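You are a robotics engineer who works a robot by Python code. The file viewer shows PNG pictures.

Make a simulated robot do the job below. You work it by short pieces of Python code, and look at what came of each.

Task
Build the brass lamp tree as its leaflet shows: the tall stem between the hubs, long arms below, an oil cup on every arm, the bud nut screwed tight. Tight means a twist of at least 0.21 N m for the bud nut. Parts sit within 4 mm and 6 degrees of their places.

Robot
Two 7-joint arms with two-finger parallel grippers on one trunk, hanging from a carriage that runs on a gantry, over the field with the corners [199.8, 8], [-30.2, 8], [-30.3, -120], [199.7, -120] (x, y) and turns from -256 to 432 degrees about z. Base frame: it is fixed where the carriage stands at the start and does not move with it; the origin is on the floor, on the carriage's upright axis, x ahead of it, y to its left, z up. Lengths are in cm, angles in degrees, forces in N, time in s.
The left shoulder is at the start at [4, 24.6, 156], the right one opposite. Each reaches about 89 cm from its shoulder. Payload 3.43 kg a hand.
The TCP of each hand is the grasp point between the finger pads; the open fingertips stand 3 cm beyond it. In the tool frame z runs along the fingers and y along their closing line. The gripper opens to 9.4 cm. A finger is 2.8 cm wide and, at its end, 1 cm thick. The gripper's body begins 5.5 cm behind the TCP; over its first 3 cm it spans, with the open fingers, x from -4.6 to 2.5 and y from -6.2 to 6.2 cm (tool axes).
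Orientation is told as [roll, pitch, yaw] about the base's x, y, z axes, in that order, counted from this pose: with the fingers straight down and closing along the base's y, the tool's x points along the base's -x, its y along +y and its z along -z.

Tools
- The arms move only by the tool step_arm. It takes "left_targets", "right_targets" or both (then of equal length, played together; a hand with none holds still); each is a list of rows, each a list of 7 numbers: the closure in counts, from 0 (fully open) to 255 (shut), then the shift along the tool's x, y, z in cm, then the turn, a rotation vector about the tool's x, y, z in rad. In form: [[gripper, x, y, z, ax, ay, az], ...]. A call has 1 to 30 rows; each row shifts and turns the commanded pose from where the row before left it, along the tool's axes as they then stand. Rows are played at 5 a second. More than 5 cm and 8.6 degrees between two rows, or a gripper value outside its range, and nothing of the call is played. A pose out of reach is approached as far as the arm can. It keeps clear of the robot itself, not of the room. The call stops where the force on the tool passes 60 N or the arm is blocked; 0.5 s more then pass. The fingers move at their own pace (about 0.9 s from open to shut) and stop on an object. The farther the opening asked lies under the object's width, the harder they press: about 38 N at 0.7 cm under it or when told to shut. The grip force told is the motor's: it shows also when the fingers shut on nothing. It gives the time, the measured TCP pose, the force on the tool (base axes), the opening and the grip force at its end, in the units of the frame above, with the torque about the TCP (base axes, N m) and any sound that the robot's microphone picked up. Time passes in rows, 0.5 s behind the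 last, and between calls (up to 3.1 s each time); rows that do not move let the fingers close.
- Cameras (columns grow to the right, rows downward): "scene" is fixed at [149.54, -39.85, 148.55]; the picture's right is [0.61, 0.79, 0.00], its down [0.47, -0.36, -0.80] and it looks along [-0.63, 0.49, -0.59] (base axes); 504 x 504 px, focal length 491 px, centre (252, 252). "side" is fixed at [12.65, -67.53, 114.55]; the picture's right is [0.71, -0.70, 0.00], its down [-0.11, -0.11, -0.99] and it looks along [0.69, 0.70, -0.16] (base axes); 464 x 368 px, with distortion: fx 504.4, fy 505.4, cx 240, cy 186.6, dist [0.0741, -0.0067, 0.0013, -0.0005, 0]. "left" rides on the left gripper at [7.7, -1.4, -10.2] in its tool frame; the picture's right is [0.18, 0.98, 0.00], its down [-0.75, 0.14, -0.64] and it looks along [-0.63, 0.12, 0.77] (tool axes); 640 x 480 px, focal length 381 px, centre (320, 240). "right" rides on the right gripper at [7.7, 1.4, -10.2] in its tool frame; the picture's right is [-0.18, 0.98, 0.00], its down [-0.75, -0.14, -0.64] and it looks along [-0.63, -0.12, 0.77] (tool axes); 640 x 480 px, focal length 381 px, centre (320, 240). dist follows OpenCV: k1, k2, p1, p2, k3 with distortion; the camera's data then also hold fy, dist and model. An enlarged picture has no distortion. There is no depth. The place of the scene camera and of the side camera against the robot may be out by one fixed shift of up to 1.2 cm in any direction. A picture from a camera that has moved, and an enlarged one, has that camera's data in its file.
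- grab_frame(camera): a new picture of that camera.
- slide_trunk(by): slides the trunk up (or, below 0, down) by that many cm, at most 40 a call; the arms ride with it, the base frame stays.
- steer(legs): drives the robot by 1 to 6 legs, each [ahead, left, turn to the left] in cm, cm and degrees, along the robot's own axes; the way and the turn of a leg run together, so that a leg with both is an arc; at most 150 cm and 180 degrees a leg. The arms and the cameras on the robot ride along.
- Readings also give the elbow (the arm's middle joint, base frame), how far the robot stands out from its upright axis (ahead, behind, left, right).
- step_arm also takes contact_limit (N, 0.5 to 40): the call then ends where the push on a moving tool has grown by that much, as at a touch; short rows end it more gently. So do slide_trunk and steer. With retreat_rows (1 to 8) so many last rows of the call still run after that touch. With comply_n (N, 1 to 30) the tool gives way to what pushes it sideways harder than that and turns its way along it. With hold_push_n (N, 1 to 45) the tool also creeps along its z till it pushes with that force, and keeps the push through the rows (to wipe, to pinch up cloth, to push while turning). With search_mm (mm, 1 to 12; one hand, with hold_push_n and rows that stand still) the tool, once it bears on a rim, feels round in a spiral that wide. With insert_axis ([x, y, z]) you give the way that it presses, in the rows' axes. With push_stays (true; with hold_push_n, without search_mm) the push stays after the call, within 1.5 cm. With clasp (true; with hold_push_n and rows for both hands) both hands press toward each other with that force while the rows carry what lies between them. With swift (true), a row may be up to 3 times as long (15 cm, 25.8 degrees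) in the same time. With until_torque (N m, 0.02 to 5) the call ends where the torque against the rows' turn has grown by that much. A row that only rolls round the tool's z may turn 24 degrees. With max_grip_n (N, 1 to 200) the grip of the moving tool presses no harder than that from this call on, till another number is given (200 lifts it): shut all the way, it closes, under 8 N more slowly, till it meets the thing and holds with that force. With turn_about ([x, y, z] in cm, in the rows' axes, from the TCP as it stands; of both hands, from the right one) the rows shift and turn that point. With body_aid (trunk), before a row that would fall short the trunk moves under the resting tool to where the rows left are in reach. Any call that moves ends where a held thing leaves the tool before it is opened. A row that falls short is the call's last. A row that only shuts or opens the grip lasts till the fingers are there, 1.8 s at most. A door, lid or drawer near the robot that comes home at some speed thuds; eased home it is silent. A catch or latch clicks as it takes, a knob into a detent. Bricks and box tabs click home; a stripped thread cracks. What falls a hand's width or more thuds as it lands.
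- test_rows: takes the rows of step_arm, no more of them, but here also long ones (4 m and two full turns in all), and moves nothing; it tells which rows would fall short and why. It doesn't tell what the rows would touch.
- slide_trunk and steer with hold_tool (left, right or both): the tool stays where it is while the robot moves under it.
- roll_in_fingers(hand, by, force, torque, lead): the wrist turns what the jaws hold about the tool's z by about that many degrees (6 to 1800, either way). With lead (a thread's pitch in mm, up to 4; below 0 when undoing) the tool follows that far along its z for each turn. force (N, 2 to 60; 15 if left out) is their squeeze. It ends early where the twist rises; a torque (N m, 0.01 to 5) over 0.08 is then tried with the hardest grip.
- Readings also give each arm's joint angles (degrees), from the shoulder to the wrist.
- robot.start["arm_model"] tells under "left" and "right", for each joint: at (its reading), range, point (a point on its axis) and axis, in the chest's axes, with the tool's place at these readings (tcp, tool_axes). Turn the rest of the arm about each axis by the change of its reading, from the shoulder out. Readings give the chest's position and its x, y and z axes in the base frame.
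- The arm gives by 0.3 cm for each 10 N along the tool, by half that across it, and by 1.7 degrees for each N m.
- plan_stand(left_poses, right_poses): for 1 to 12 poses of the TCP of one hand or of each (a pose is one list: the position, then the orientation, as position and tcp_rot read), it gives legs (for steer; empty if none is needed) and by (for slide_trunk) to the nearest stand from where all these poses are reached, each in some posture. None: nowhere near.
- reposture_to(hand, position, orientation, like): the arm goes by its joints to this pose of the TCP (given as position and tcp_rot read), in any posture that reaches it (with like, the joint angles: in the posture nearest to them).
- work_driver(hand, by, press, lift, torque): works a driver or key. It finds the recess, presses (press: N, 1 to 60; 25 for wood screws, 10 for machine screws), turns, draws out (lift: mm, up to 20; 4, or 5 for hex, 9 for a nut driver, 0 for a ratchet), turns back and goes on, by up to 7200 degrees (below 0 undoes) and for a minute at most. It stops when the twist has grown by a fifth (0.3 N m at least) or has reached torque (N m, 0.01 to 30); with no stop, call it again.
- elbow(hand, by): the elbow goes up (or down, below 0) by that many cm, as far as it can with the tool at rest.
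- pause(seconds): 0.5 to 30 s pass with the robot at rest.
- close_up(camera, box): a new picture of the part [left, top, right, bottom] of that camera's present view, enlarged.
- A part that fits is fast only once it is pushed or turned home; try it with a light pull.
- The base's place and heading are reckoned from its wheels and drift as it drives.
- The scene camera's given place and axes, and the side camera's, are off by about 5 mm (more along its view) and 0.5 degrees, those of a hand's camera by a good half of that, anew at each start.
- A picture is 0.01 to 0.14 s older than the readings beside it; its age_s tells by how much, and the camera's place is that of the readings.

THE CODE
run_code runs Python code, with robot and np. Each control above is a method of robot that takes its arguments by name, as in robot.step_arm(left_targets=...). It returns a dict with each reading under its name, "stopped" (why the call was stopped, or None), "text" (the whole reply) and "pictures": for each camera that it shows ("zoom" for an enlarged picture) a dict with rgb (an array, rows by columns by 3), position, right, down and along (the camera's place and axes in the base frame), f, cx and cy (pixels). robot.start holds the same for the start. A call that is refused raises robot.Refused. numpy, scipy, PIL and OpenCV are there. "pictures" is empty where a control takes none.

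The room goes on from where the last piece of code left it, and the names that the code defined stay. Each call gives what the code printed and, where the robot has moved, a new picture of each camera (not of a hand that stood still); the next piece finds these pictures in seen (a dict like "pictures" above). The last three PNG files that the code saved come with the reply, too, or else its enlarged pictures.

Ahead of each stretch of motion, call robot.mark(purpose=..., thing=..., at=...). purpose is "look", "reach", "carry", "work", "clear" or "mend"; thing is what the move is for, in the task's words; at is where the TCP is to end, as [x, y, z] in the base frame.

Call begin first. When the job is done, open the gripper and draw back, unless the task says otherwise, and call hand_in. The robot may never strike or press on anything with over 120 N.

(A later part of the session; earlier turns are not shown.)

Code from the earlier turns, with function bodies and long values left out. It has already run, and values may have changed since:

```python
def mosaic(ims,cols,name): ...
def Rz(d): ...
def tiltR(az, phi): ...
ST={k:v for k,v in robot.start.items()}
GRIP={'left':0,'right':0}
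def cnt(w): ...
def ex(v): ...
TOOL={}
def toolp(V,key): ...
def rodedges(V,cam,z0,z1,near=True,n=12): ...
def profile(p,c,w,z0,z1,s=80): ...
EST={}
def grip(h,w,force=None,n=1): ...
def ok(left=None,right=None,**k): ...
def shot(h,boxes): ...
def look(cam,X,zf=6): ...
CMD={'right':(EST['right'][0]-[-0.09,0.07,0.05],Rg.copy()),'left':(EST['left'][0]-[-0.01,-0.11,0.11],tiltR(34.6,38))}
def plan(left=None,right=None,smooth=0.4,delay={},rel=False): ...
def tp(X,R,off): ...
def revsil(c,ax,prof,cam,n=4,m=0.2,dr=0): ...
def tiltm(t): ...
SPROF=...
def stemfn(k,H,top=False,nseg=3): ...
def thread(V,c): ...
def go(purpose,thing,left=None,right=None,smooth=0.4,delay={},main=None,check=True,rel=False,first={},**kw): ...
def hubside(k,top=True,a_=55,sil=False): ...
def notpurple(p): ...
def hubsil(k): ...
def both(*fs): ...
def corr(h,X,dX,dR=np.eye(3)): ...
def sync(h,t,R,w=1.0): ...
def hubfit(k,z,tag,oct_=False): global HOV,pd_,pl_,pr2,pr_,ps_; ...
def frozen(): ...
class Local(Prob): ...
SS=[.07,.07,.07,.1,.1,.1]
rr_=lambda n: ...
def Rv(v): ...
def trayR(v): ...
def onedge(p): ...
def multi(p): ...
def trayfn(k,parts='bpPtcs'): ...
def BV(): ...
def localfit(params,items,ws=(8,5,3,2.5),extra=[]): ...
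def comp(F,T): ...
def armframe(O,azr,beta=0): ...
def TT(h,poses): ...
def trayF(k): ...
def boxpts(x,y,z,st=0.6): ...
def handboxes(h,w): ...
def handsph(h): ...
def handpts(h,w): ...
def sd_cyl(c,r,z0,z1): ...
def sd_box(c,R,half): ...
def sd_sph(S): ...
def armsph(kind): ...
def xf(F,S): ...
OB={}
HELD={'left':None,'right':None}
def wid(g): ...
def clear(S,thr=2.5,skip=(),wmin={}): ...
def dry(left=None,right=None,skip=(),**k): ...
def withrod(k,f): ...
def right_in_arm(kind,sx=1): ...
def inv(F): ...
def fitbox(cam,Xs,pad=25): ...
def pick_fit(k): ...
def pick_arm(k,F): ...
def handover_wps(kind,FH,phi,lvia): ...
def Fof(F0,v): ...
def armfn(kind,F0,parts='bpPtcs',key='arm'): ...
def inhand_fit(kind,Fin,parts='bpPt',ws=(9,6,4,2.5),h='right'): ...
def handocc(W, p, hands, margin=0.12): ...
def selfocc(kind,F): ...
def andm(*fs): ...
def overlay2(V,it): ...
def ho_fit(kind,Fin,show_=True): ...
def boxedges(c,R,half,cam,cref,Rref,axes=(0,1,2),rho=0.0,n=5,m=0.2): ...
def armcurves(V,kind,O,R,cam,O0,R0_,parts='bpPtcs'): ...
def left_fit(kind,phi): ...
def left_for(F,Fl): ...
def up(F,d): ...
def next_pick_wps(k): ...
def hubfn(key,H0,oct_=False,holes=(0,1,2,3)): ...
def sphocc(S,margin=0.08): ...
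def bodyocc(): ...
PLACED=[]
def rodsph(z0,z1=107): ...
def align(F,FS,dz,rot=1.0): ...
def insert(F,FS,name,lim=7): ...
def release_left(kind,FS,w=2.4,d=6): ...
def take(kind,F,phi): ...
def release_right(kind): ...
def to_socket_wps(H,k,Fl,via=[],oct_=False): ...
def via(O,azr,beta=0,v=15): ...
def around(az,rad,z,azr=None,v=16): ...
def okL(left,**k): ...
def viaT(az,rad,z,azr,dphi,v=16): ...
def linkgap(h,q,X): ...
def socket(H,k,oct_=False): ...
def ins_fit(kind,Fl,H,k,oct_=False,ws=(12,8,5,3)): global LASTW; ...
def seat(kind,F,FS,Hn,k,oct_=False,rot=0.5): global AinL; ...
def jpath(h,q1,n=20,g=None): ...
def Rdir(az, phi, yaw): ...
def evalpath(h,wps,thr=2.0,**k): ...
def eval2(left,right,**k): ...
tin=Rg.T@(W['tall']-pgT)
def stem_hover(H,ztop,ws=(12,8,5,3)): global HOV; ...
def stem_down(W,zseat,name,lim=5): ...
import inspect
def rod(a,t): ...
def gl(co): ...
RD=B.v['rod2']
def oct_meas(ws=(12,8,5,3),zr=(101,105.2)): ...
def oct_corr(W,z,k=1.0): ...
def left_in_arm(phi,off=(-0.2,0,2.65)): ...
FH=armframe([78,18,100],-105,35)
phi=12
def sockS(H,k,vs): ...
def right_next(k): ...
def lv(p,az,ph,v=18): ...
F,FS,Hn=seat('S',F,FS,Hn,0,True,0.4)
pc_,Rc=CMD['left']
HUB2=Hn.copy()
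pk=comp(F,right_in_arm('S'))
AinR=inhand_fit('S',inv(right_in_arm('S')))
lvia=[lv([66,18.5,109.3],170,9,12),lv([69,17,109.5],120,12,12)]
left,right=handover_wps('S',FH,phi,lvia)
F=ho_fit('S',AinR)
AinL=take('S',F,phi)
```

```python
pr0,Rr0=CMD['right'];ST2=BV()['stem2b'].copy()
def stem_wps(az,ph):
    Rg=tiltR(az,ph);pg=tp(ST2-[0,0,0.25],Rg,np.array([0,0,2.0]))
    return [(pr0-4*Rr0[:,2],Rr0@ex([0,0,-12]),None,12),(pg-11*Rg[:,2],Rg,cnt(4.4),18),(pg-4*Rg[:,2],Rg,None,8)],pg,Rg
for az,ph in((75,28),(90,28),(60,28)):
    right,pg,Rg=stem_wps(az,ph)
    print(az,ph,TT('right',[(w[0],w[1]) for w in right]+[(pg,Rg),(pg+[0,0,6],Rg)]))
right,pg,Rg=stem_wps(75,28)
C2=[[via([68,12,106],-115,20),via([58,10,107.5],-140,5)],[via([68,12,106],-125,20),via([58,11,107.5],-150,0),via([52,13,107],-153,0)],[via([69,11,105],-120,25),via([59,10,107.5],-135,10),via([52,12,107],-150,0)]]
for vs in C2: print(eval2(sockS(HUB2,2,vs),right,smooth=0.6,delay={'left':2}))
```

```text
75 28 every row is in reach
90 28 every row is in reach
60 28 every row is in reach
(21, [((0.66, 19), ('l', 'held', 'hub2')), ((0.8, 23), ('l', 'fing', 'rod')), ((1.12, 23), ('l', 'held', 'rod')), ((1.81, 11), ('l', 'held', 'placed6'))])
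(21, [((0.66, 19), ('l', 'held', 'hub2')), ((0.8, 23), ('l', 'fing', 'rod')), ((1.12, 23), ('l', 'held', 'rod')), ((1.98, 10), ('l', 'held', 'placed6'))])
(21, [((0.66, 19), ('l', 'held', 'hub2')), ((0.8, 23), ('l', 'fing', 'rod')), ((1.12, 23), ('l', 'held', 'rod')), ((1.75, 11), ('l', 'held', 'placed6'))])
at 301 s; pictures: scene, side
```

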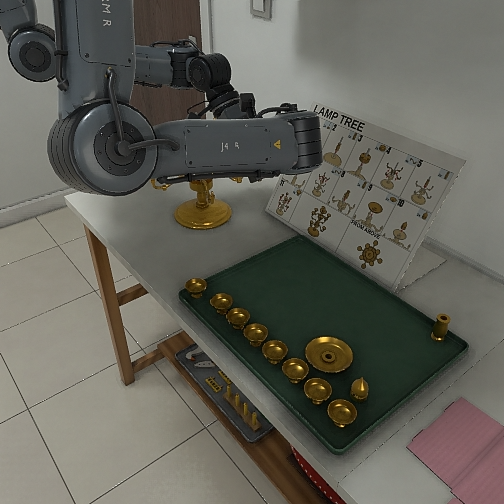

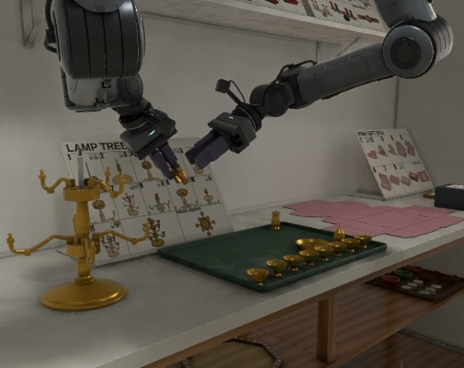

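```python
left=sockS(HUB2,2,[via([68,12,107],-125,20),via([58,11,108.5],-150,0),via([52,13,107.5],-153,0)])
right,pg,Rg=stem_wps(90,28)
dry(left,right,smooth=0.6,delay={'left':2})
r=go('carry','short arm',left=left,right=right,smooth=0.6,delay={'left':2},main='left')
F,FS,Hn=ins_fit('S',AinL,HUB2,2,True)
```

```text
22 rows: every row is in reach
clearances: [((0.66, 19), ('l', 'held', 'hub2')), ((0.8, 24), ('l', 'fing', 'rod')), ((1.12, 24), ('l', 'held', 'rod')), ((1.87, 0), ('r', 'fing', 'otherhand')), ((1.88, 0), ('l', 'fing', 'otherhand')), ((2.01, 19), ('l', 'held', 'placed5')), ((2.05, 19), ('l', 'held', 'placed6')), ((2.2, 24), ('l', 'fing', 'placed5')), ((2.27, 24), ('l', 'fing', 'placed6'))]
22 rows: every row is in reach
t 305.9 stopped: None chest [64.95, -18.53, 156.08]
left [53.49, 15.65, 106.34] [-0.9, -12.6, 26.4] F [-0.2, -0.4, -0.3] T [0.0, -0.01, 0.01] w 1.07 37.8 q [47.9, 35.9, -83.6, 106.9, -64.6, -35.2, 78.2] el [21.14, 4.07, 136.64]
right [120.81, 24.24, 90.53] [0.2, -28.3, 89.7] F [0.5, -0.7, -0.5] T [0.0, 0.02, -0.03] w 4.38 0.1 q [-4.3, 45.5, -11.7, 54.5, -27.3, -7.4, 46.0] el [112.64, -9.19, 131.75]
  > left joints allow a turn about the tool's z of: [280.0, -100.0]
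  > right joints allow a turn about the tool's z of: [340.0, -290.0]
 est-cmd left [ 0.09 -0.01  0.18] [0.   0.09 0.21]
 est-cmd right [ 0.02 -0.06  0.19] [ 0.33  0.19 -0.21]
edges n/rms px: [(39, 0.75), (25, 1.42), (67, 0.95), (52, 0.59), (10, 1.05), (70, 0.51), (66, 0.61)]
  L109 [-0.04 -0.08  0.01  0.16  0.09  0.03] [0.02 0.01 0.02 0.1  0.1  0.09]
  arm [-0.01 -0.06 -0.03  0.13 -0.14 -0.1 ] [0.01 0.01 0.01 0.18 0.14 0.13]
  H [ 56.29  17.11 100.14  -0.71  -0.25 -18.21] [0.01 0.01 0.01 0.14 0.11 0.15]
est-cmd [ 0.06 -0.09  0.19] arm in left [-0.05  0.03  3.66]
in socket frame: O [0.17 0.12 2.62] tip [0.16 0.09 0.82] turn [-1.12  0.07 -0.18]
at 306 s; pictures: scene, right, left, side, a.png
```

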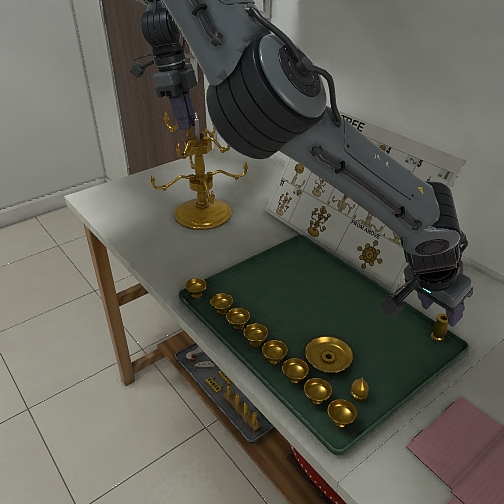

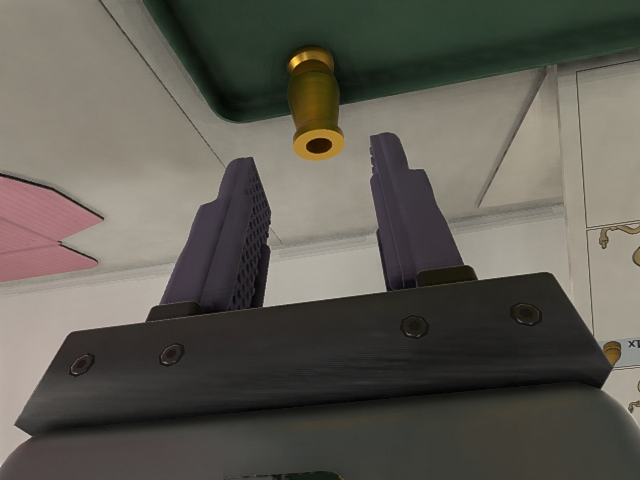

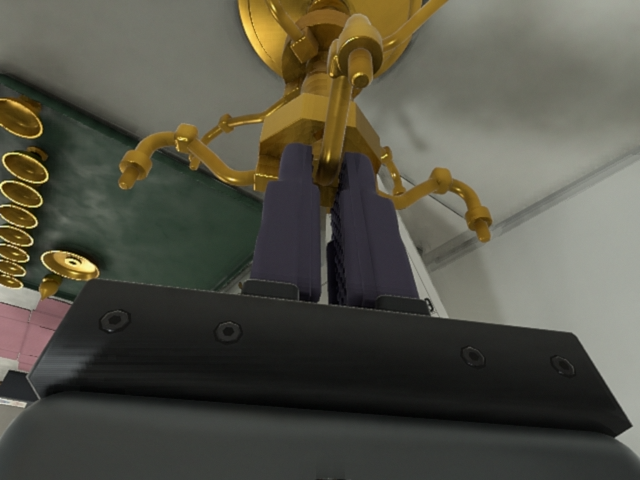

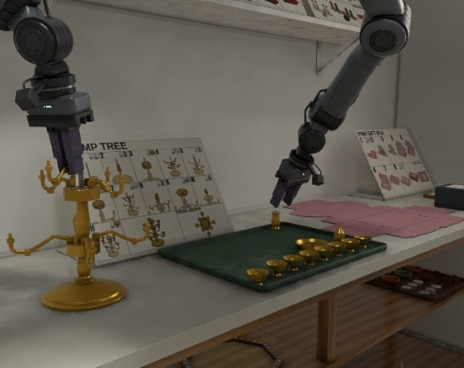

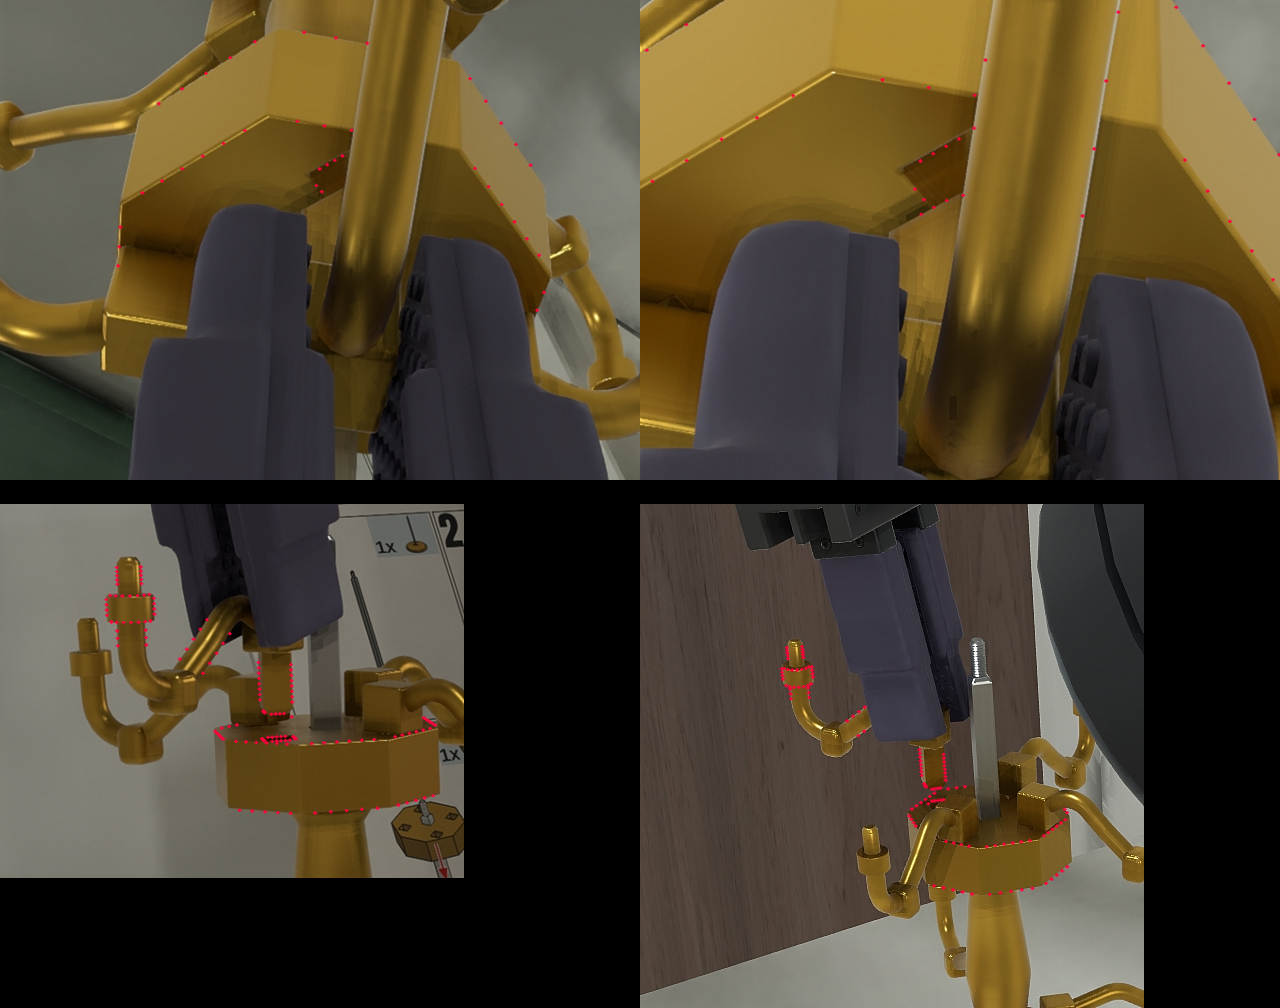

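```python
F,FS,Hn=seat('S',F,FS,Hn,2,True,0.4)
```

```text
4 rows: every row is in reach
t 307.2 stopped: None chest [64.94, -18.53, 156.08]
left [53.6, 15.81, 105.72] [-1.1, -12.1, 26.5] F [0.3, -0.8, -0.1] T [0.0, -0.03, 0.01] w 1.07 37.7 q [47.6, 35.2, -83.8, 105.4, -64.3, -35.0, 77.5] el [21.5, 4.35, 136.56]
  > left joints allow a turn about the tool's z of: [280.0, -100.0]
 est-cmd left [0.05 0.02 0.15] [0.08 0.58 0.15]
edges n/rms px: [(35, 1.26), (23, 1.27), (67, 0.94), (46, 0.78), (10, 1.07), (70, 0.66), (65, 0.61)]
  L110 [-0.01 -0.12  0.    0.08 -0.05  0.09] [0.02 0.01 0.02 0.1  0.1  0.1 ]
  arm [ 0.   -0.11  0.01 -0.11 -0.08  0.03] [0.01 0.01 0.01 0.19 0.14 0.14]
  H [ 56.3   17.1  100.15  -0.31   0.16 -17.42] [0.01 0.01 0.01 0.14 0.12 0.15]
est-cmd [ 0.04 -0.1   0.15] arm in left [-0.06  0.02  3.66]
in socket frame: O [ 0.04 -0.05  1.99] tip [ 0.04 -0.05  0.19] turn [-0.1  -0.14 -0.96]
t 308.8 stopped: None chest [64.93, -18.53, 156.09]
left [53.6, 15.74, 103.68] [-1.0, -12.2, 26.5] F [-0.6, -0.7, 5.5] T [-0.01, -0.07, -0.02] w 1.07 38.5 q [46.1, 34.7, -84.7, 102.5, -60.8, -35.4, 73.7] el [21.87, 3.88, 135.4]
  > left joints allow a turn about the tool's z of: [270.0, -120.0]
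 est-cmd left [ 0.03 -0.05  0.29] [0.09 0.53 0.09]
left to go -0.054609027769501495
edges n/rms px: [(21, 0.64), (13, 0.93), (42, 1.0), (37, 0.66), (6, 1.14), (46, 0.67), (40, 0.56)]
  L111 [0.01 0.   0.05 0.11 0.04 0.04] [0.02 0.02 0.02 0.11 0.11 0.1 ]
  arm [ 0.    0.01  0.08 -0.05  0.24  0.1 ] [0.01 0.02 0.03 0.23 0.25 0.17]
  H [ 56.27  17.11 100.13  -0.57  -0.2  -18.42] [0.01 0.01 0.01 0.15 0.14 0.2 ]
est-cmd [ 0.04 -0.05  0.34] arm in left [-0.06  0.03  3.63]
in socket frame: O [-0.04  0.    0.04] tip [-0.02 -0.02 -1.76] turn [-0.67 -0.56  0.07]
at 309 s; pictures: scene, left, side, a.png
```

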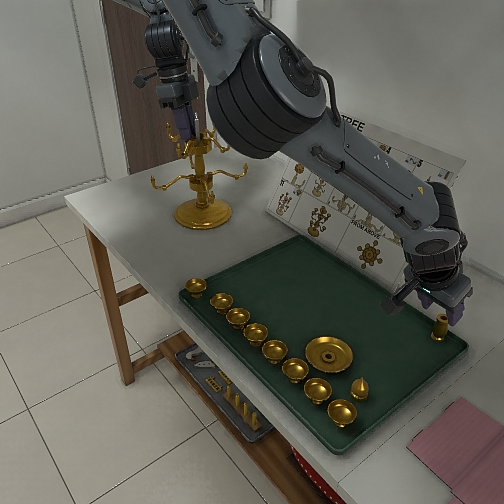

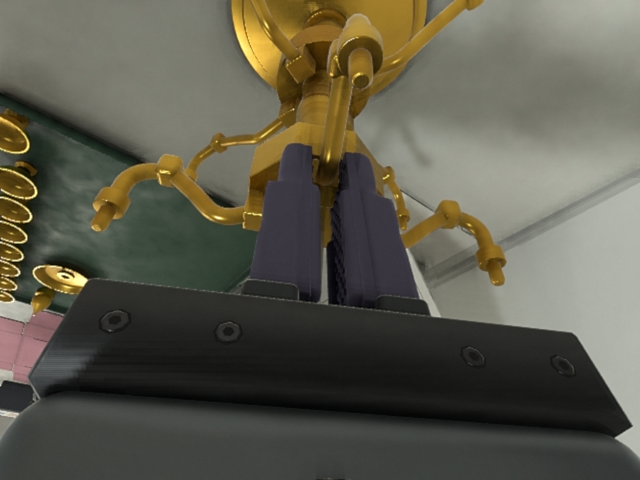

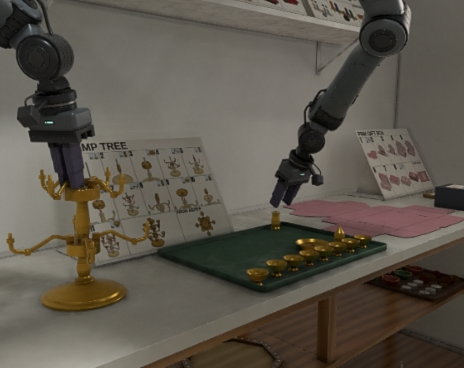

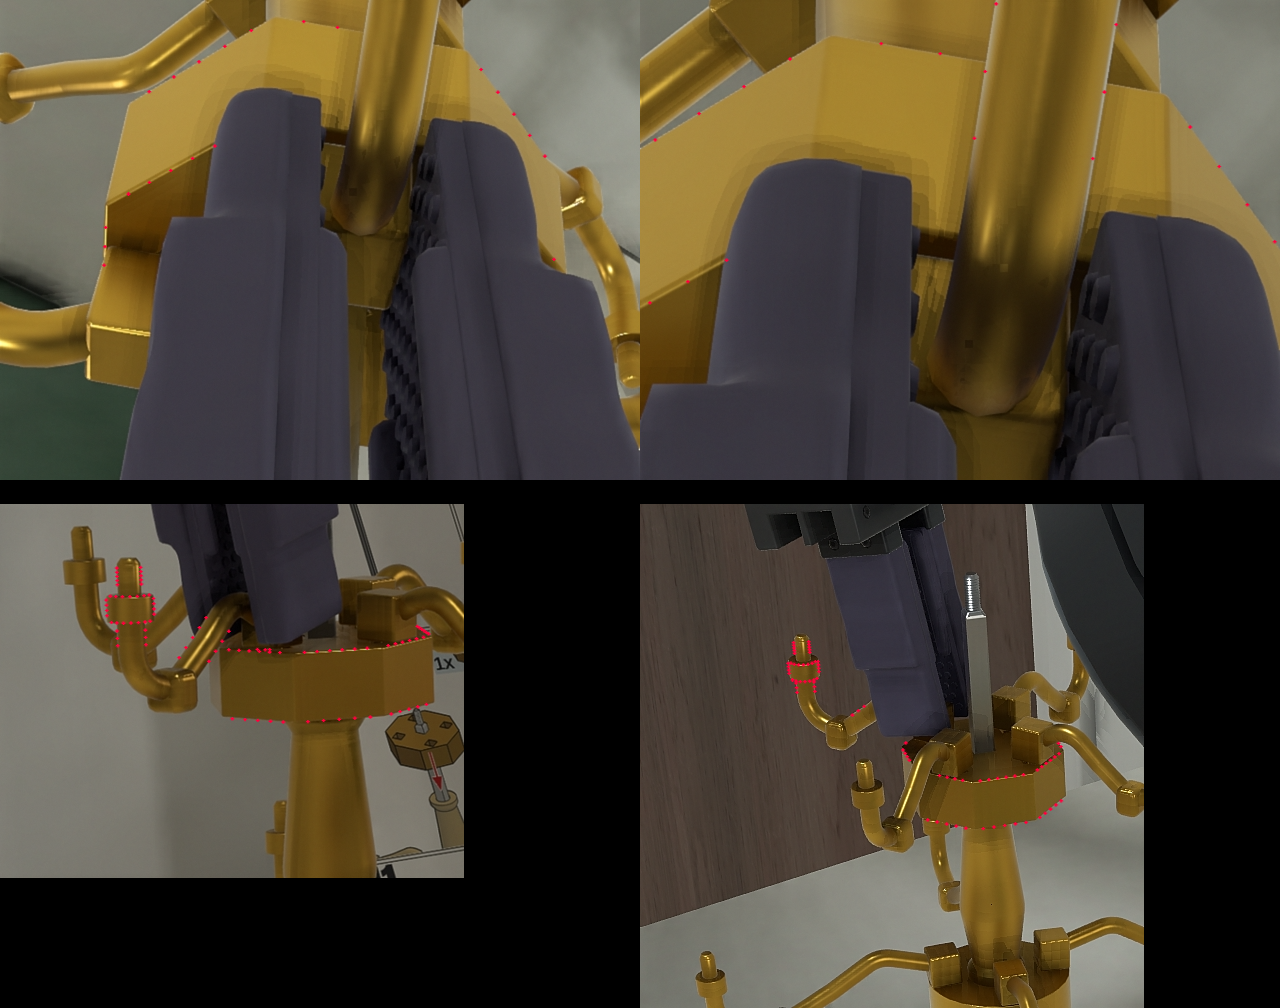

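```python
HUB2=Hn.copy();HELD['left']=None;PLACED.append(('S',FS));OB['placed8']=sd_sph(xf(FS,armsph('S')))
pc_,Rc=CMD['left']
w1=[(pc_-6*Rc[:,2],None,None,10),(np.array([41,10,111.]),tiltR(25,35),cnt(6),14)]
GRIP0=dict(GRIP);GRIP['left']=int(cnt(2.0));dry(left=w1,skip=('hub2',));GRIP.update(GRIP0)
r=go('clear','short arm',left=w1,first={'left':2.0})
HOV=ST2-[0,0,5]
p1,=shot('right',[[240,30,400,170]]);kr=p1['key'];p2=look('scene',HOV+[0,0,2.5],6);p3=look('side',HOV+[0,0,2.5],6)
oc=andm(handocc(None,None,[('right',TOOL[kr],ST['right_grip_width'])],0.1),bodyocc())
its=[(p1,stemfn('s',5,True),oc),(p2,stemfn('s',5,True),oc),(p3,stemfn('s',5),oc)]
W=localfit({kr:(np.zeros(6),SS),'s':([*HOV,0,0],[.3,.3,.05,.2,.2]),'sdr':([0],0.04)},its,ws=(10,6,4,3))
mosaic([overlay2(W,it) for it in its],3,'a.png');EST['right']=toolp(W,kr)
pg=tp(W['s'][:3]+[0,0,4.75],Rg,np.array([0,0,2.0]));print(pg,EST['right'][0]-CMD['right'][0])
dry(right=[(pg,Rg,None,5)],rel=True)
```

```text
10 rows: every row is in reach
clearances: [((-0.26, 0), ('l', 'fing', 'placed8')), ((0.39, 0), ('l', 'fing', 'placed5')), ((0.46, 0), ('l', 'fing', 'placed6')), ((0.64, 0), ('l', 'fing', 'rod')), ((2.37, 0), ('l', 'body', 'rod')), ((2.45, 0), ('l', 'fing', 'placed7'))]
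11 rows: every row is in reach
t 312.6 stopped: None chest [64.94, -18.53, 156.08]
left [41.15, 10.18, 111.16] [0.4, -34.7, 25.0] F [-0.3, 0.1, -0.5] T [-0.05, 0.01, -0.02] w 6.3 0.1 q [32.1, 75.2, -77.8, 125.4, -27.8, -13.4, 45.8] el [7.65, -12.4, 146.64]
  > left joints allow a turn about the tool's z of: [220.0, -120.0]
 est-cmd left [0.14 0.19 0.21] [0.14 0.4  0.17]
edges n/rms px: [(63, 1.0), (58, 0.84), (40, 1.02)]
  R112 [ 0.1   0.01 -0.03  0.   -0.03 -0.01] [0.02 0.03 0.03 0.09 0.09 0.1 ]
  s [120.84  27.18  80.34   0.02   0.03] [0.01 0.01 0.01 0.13 0.11]
  sdr [0.01] [0.]
[120.84  26.24  86.85] [ 0.   -0.05  0.13]
7 rows: every row is in reach
clearances: [((0.93, 9), ('r', 'fing', 'stem2'))]
at 313 s; pictures: scene, left, side, a.png
```

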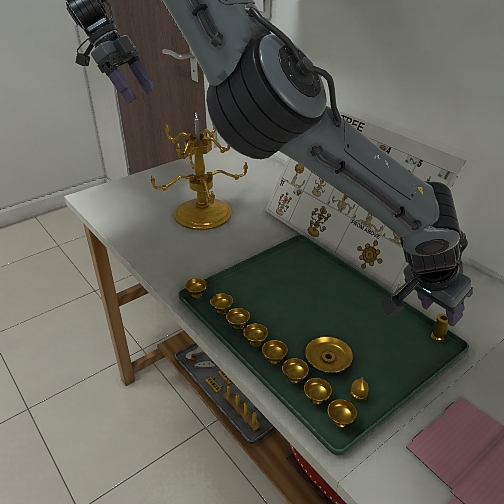

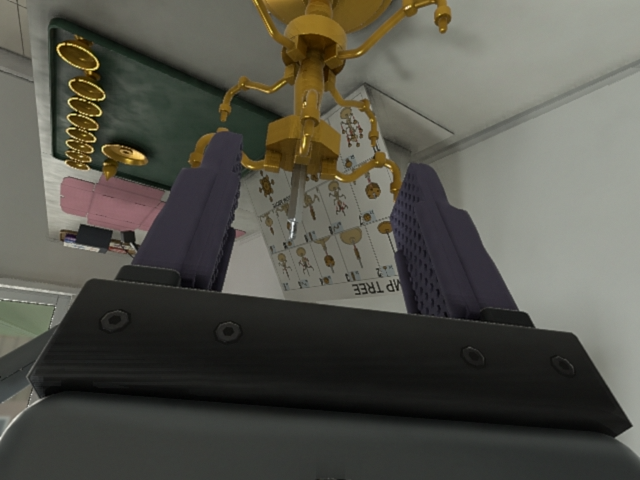

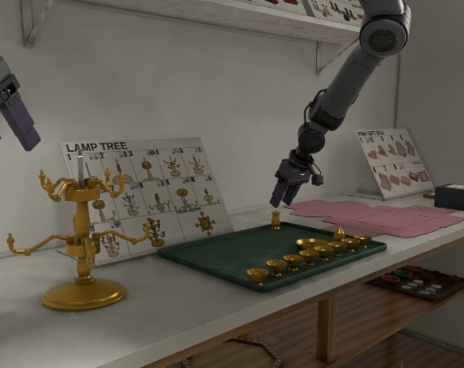

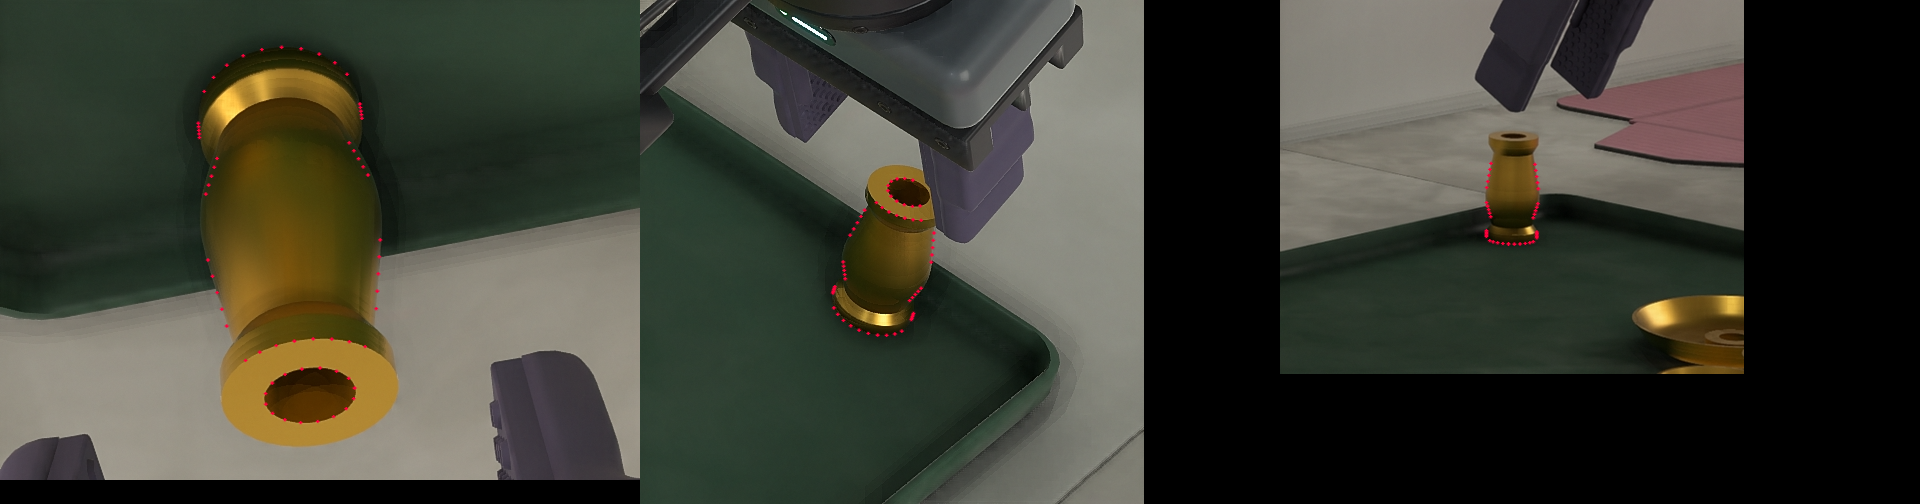

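```python
SB=W['s'][:3].copy()
r=go('reach','short stem',right=[(pg,Rg,None,5)],rel=True)
r=grip('right',None,16)
OB.pop('stem2')
HOV=SB.copy()
p1,=shot('right',[[220,40,420,230]]);kr=p1['key'];p2=look('scene',HOV+[0,0,2.5],6);p3=look('side',HOV+[0,0,2.5],6)
oc=andm(handocc(None,None,[('right',TOOL[kr],ST['right_grip_width'])],0.1),bodyocc())
its=[(p1,stemfn('s',5,True),oc),(p2,stemfn('s',5),oc),(p3,stemfn('s',5),oc)]
W=localfit({kr:(np.zeros(6),SS),'s':([*HOV,0,0],[.3,.3,.05,1.5,1.5]),'sdr':([0],0.04)},its,ws=(10,6,4,3))
mosaic([overlay2(W,it) for it in its],3,'a.png');EST['right']=toolp(W,kr)
SinR=comp(inv(EST['right']),(W['s'][:3],tiltm(W['s'][3:5])));tin=SinR[0]+5*SinR[1][:,2];print(tin)
```

```text
7 rows: every row is in reach
t 314.4 stopped: None chest [64.95, -18.52, 156.08]
right [120.77, 26.24, 86.9] [0.0, -28.2, 89.9] F [0.0, 0.0, -0.6] T [-0.01, 0.01, 0.0] w 4.38 0.1 q [8.7, 39.8, -17.9, 35.3, -26.3, -1.8, 38.4] el [109.48, -3.83, 130.28]
  > right joints allow a turn about the tool's z of: [330.0, -310.0]
 est-cmd right [-0.11  0.02  0.19] [ 0.56  0.13 -0.37]
t 315.9 stopped: None chest [64.94, -18.53, 156.08]
right [120.78, 26.24, 86.89] [0.3, -27.8, 90.0] F [-0.1, -0.3, -0.7] T [-0.02, 0.0, 0.01] w 2.48 13.9 q [9.5, 39.9, -18.3, 34.2, -27.2, -1.4, 38.1] el [109.32, -3.29, 129.95]
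  > right joints allow a turn about the tool's z of: [330.0, -310.0]
 est-cmd right [-0.06 -0.04  0.17] [ 0.12  0.46 -0.14]
edges n/rms px: [(58, 0.79), (35, 1.18), (37, 1.12)]
  R114 [ 0.06  0.    0.02  0.02  0.01 -0.  ] [0.01 0.03 0.03 0.1  0.1  0.1 ]
  s [120.82  27.19  80.34  -0.04  -0.07] [0.01 0.01 0.01 0.25 0.15]
  sdr [0.01] [0.]
[-0.12  0.01  1.82]
at 316 s; pictures: scene, right, left, side, a.png
```

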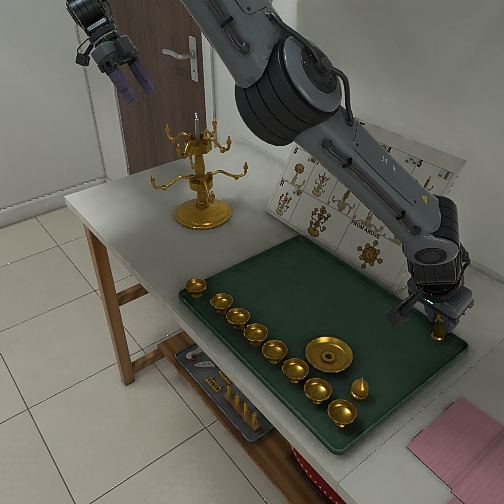

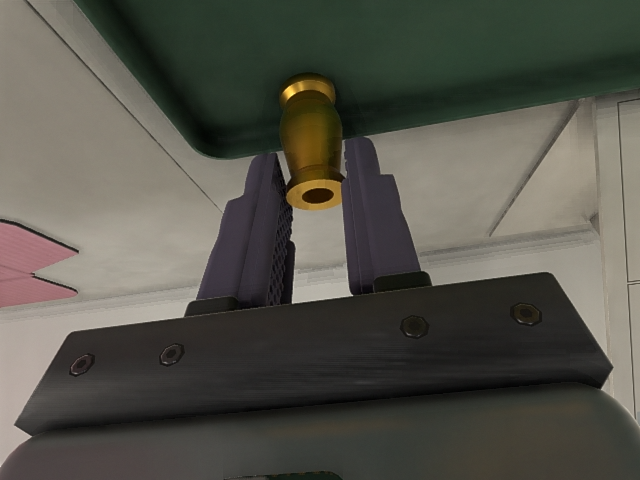

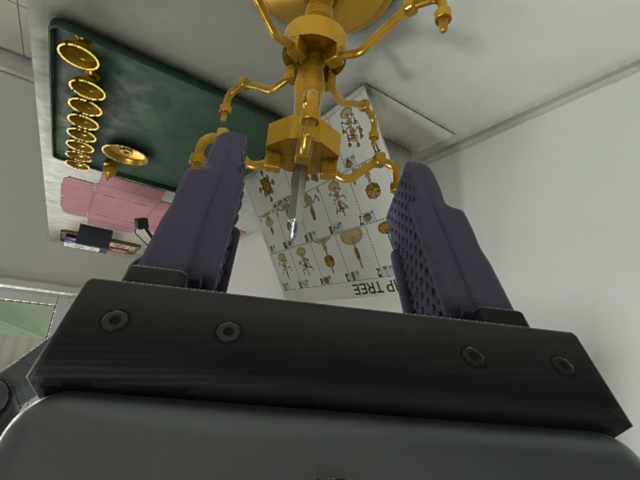

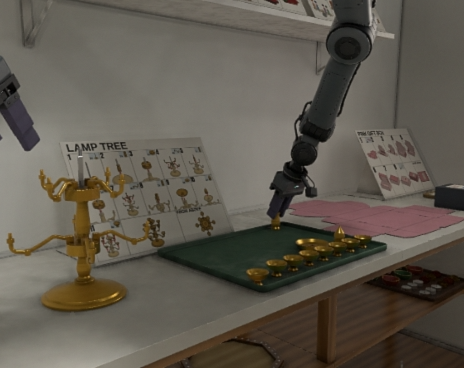

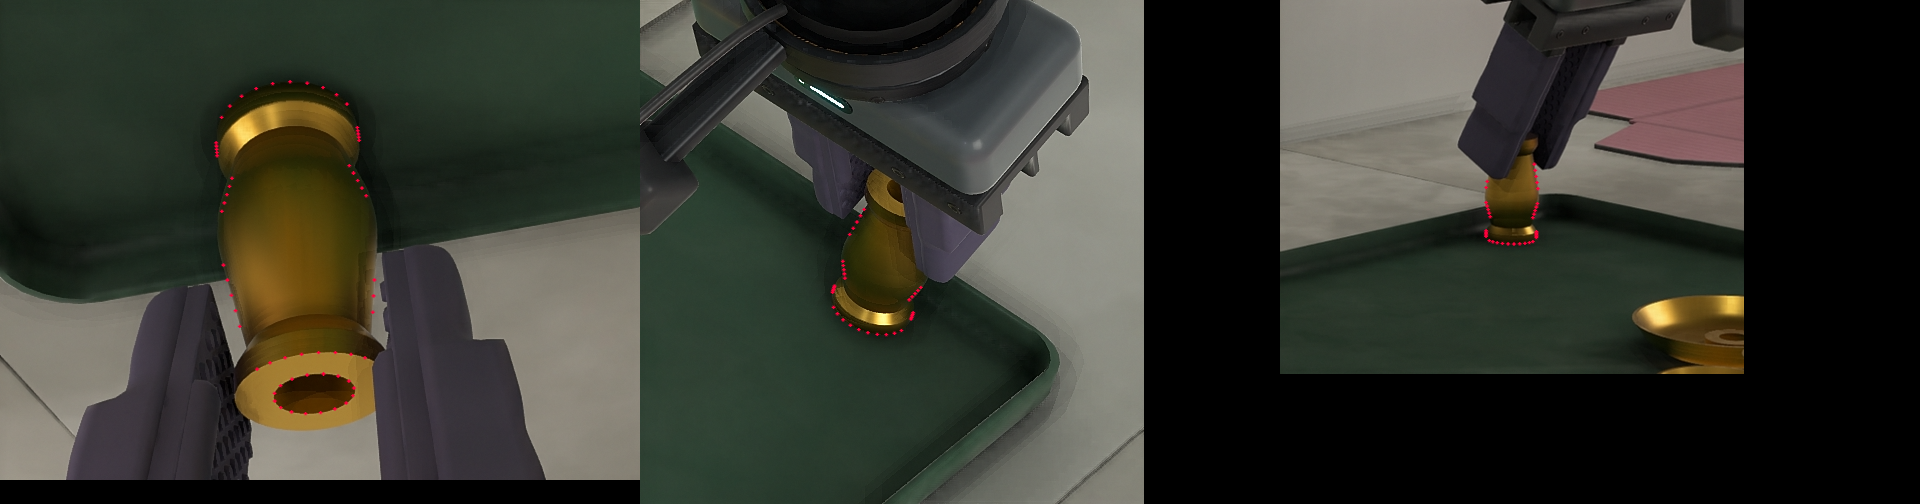

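```python
HELD['right']=xf(SinR,np.array([[0,0,z,1.3] for z in(1.3,2.5,3.7)]))
pc_,Rc=CMD['right']
def stem_carry(az):
    Fs=(np.array([RD[0],RD[1],108.2]),Rz(az-90));ph,Rh=comp(Fs,inv(SinR))
    return [(pc_+[0,0,1.5],Rc,None,6),(pc_+[-2,-3,8],Rc,None,14),(np.array([76,16,115.]),tiltR((az+90)/2,28),None,24),(ph+[2.5,0,1.0],Rh,None,16),(ph,Rh,None,6)]
for az in(90,105,115):
    print(az,ok(right=stem_carry(az),smooth=0.6),TT('right',[w[:2] for w in stem_carry(az)]+[(stem_carry(az)[-1][0]-[0,0,8.3],stem_carry(az)[-1][1])]))
dry(right=stem_carry(105),smooth=0.6)
```

```text
90 every row is in reach every row is in reach
105 every row is in reach every row is in reach
115 every row is in reach every row is in reach
25 rows: every row is in reach
clearances: [((-0.14, 0), ('r', 'held', 'table')), ((0.95, 24), ('r', 'held', 'rod'))]
at 316 s; pictures: scene, side
```

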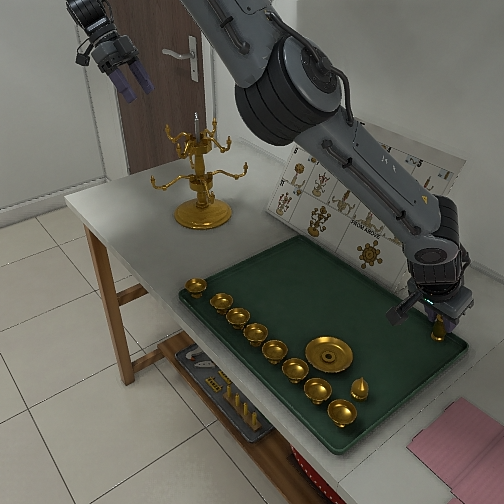

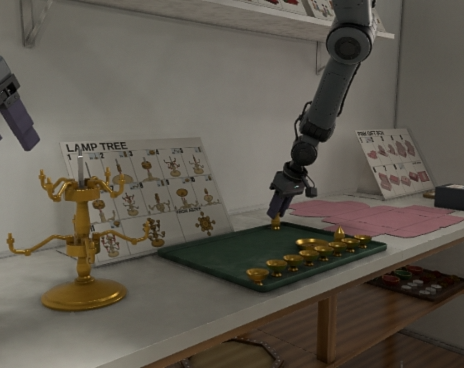

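```python
r=go('carry','short stem',right=stem_carry(115),smooth=0.6)
W=stem_hover(5,113.2)
```

```text
25 rows: every row is in reach
t 321.3 stopped: None chest [64.94, -18.53, 156.06]
right [56.69, 16.41, 115.21] [0.3, -28.1, 114.7] F [-0.2, -1.1, -1.1] T [0.01, -0.01, -0.02] w 2.47 13.7 q [12.6, 11.4, -54.2, 114.2, -36.7, -88.7, 73.3] el [92.69, -2.84, 123.22]
  > right joints allow a turn about the tool's z of: [180.0, -280.0]
 est-cmd right [0.   0.23 0.47] [ 0.34  0.09 -0.21]
edges n/rms px: [(61, 1.2), (0, 0), (44, 0.98)]
  R115 [ 0.05 -0.02 -0.05 -0.01 -0.01 -0.  ] [0.04 0.06 0.03 0.1  0.1  0.1 ]
  s [ 56.35  17.35 108.62   0.1    0.08] [0.03 0.07 0.01 0.26 0.16]
  sdr [0.01] [0.]
  rod [ 56.36  17.1  -21.17] [0.05 0.09 0.94]
bottom offset [-0.01  0.25] top offset [-0.    0.24] est-cmd [0.05 0.21 0.42]
at 321 s; pictures: scene, right, side, a.png
```

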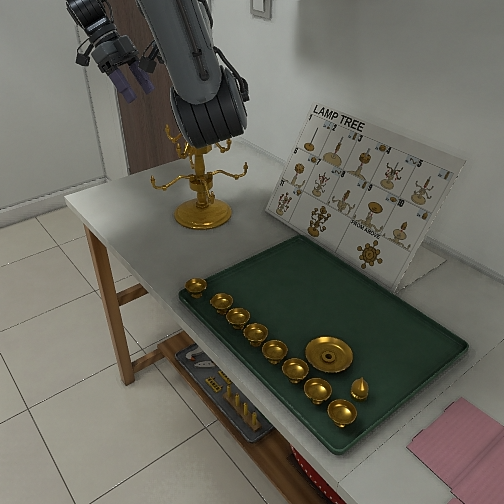

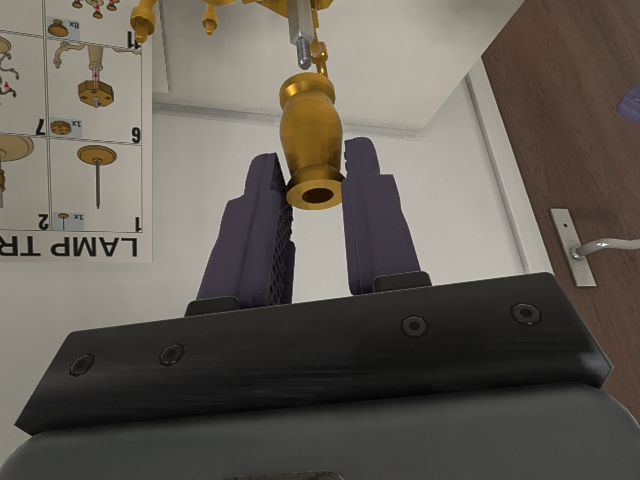

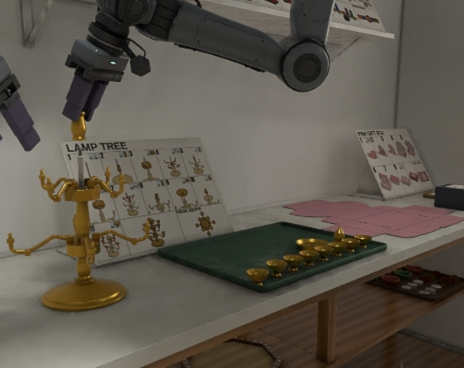

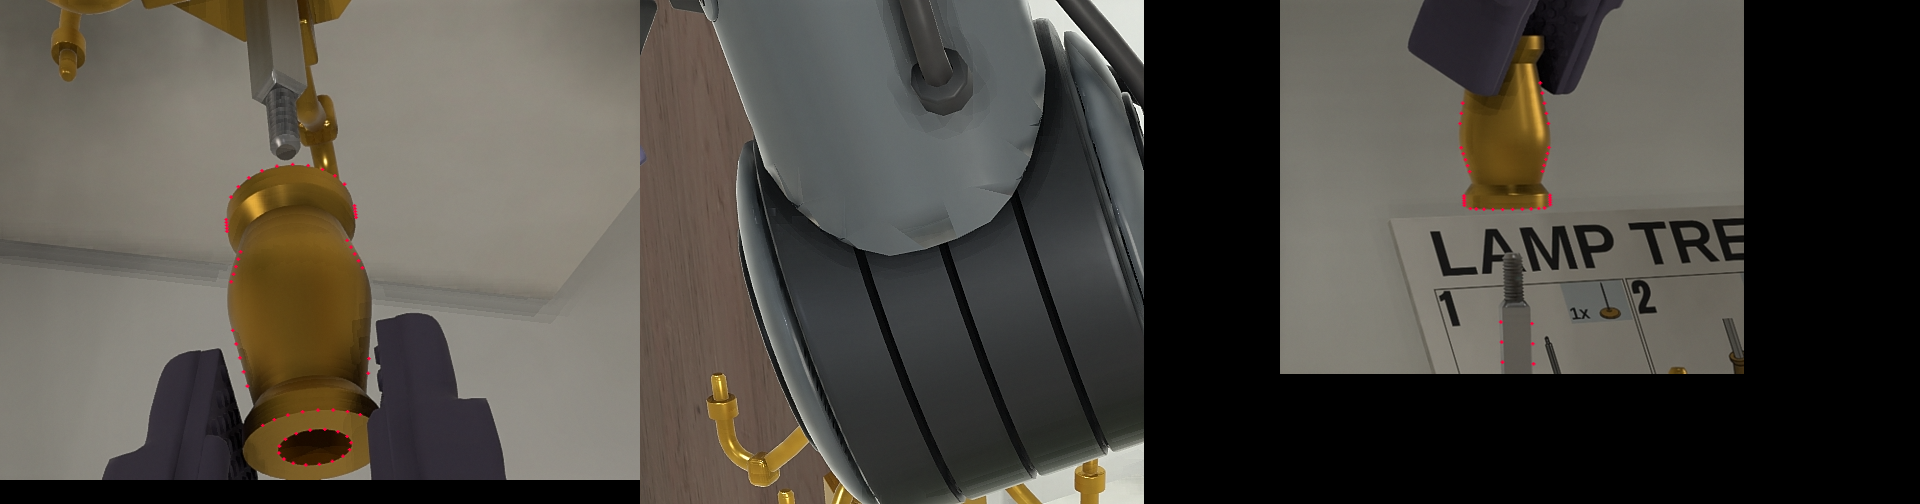

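```python
def stem_meas(ws=(10,6,4,3)):
    global HOV
    HOV=comp(EST['right'],SinR)[0];HOV[:2]=0.5*(HOV[:2]+RD[:2])
    p1,=shot('right',[[180,0,460,210]]);p2,=shot('left',[fitbox('left',[[*RD[:2],102],[*RD[:2],110.5]],15)]);p3=look('side',HOV-[0,0,0.5],6);p4=look('scene',HOV-[0,0,0.5],6);kr,kl=p1['key'],p2['key']
    oc=andm(handocc(None,None,[('left',TOOL[kl],ST['left_grip_width']),('right',TOOL[kr],ST['right_grip_width'])],0.1),bodyocc())
    zb=HOV[2]
    r1=lambda V,c:rodedges(V,c,102.5,min(105.3,zb-1.5),True,8)+(thread(V,c) if zb>108 else [])
    r2=lambda V,c:rodedges(V,c,102.5,min(105.3,zb-0.8),False,8)+(thread(V,c) if zb>107.3 else [])
    its=[(p1,both(stemfn('s',5,True),r1),oc),(p2,both(stemfn('s',5),r2),oc),(p3,both(stemfn('s',5),r2),oc),(p4,both(stemfn('s',5),r2),oc)]
    def held(V):
        t,R=toolp(V,kr);top=V['s'][:3]+5*tiltm(V['s'][3:5])[:,2];return (R.T@(top-t)-tin)/np.array([0.1,0.04,0.1])
    W=localfit({kr:(np.zeros(6),SS),kl:(np.zeros(6),SS),'s':([*HOV,0,0],[1,1,1,3,3]),'sdr':([0],0.04),'rod':(RD,[.05,.05,.5])},its,ws=ws,extra=[('held',held)])
    mosaic([overlay2(W,it) for it in its],2,'a.png');EST['right']=toolp(W,kr)
    print('bottom offset',W['s'][:2]-W['rod'][:2],'z',W['s'][2],'est-cmd',EST['right'][0]-CMD['right'][0]);return W
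W=stem_meas()
```

```text
edges n/rms px: [(87, 1.03), (50, 1.07), (62, 1.16), (0, 0)]
  R115 [ 0.03 -0.02 -0.05 -0.    0.04 -0.  ] [0.03 0.04 0.03 0.1  0.09 0.1 ]
  L115 [ 0.04 -0.08 -0.02 -0.04 -0.02 -0.05] [0.06 0.04 0.03 0.09 0.09 0.09]
  s [ 56.33  17.34 108.62   0.2    0.19] [0.02 0.04 0.01 0.25 0.18]
  sdr [0.02] [0.]
  rod [ 56.34  17.14 -20.37] [0.02 0.04 0.47]
bottom offset [-0.02  0.2 ] z 108.61644430927862 est-cmd [0.03 0.21 0.41]
at 321 s; pictures: a.png
```

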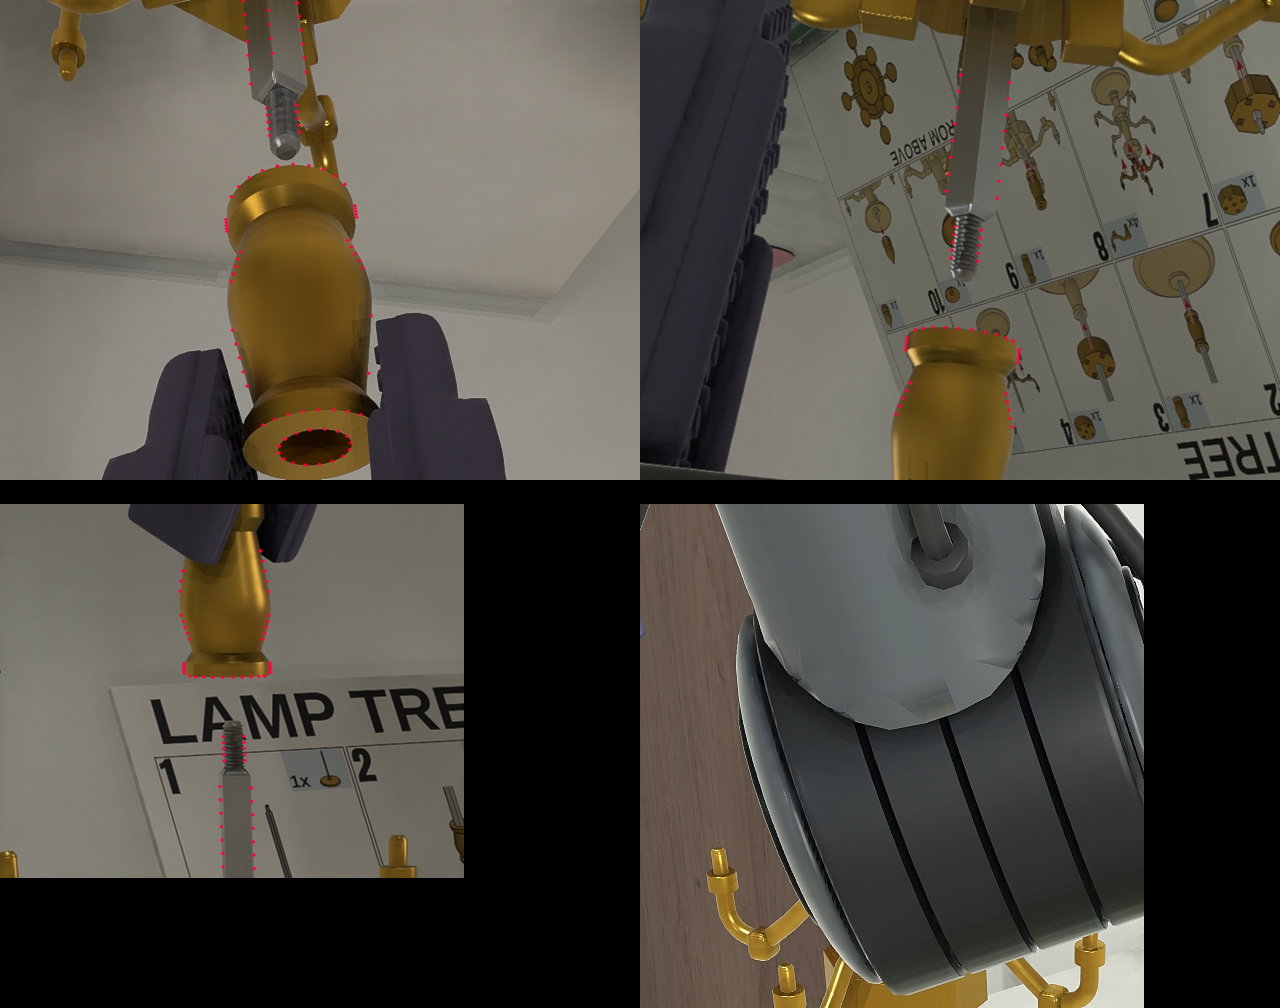

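```python
sync('right',EST['right'][0],CMD['right'][1],1.0)
c=W['s'][:3];d=np.array([*(0.75*(W['rod'][:2]-c[:2])),107.5-c[2]])
p,R=corr('right',c,d)
wp=[(p,R,None,2.5),(p-[0,0,107.5-100.15+0.45],R,None,6)]
dry(right=wp,skip=('rod','hub2'))
r=go('carry','short stem',right=wp,contact_limit=5)
print(comp(EST['right'],SinR)[0])
```

```text
11 rows: every row is in reach
clearances: [((0.02, 10), ('r', 'held', 'placed7')), ((0.06, 13), ('r', 'held', 'placed5')), ((0.13, 10), ('r', 'held', 'placed6')), ((0.21, 13), ('r', 'held', 'placed8')), ((1.47, 10), ('r', 'fing', 'placed8')), ((1.47, 13), ('r', 'fing', 'placed7')), ((1.55, 13), ('r', 'held', 'tallp')), ((2.06, 13), ('r', 'fing', 'placed6'))]
11 rows: every row is in reach
t 325.8 stopped: stopped in row 11 (right hand): the force on the tool changed by as much as was asked; the commanded pose now lies on the row's line, as far along as the tool got chest [64.94, -18.53, 156.08]
right [56.79, 16.31, 106.77] [0.3, -28.2, 114.7] F [0.5, -1.1, 0.1] T [0.02, 0.02, -0.01] w 2.48 14.2 q [27.2, 18.6, -76.5, 103.4, -26.7, -74.2, 86.0] el [95.76, 3.97, 126.88]
  > right joints allow a turn about the tool's z of: [200.0, -360.0]
  > stopped in row 11 (right hand): the force on the tool changed by as much as was asked; the commanded pose now lies on the row's line, as far along as the tool got
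 est-cmd right [ 0.05 -0.01 -0.02] [ 0.36  0.12 -0.25]
[ 56.4   17.21 100.13]
at 326 s; pictures: scene, right, side
```

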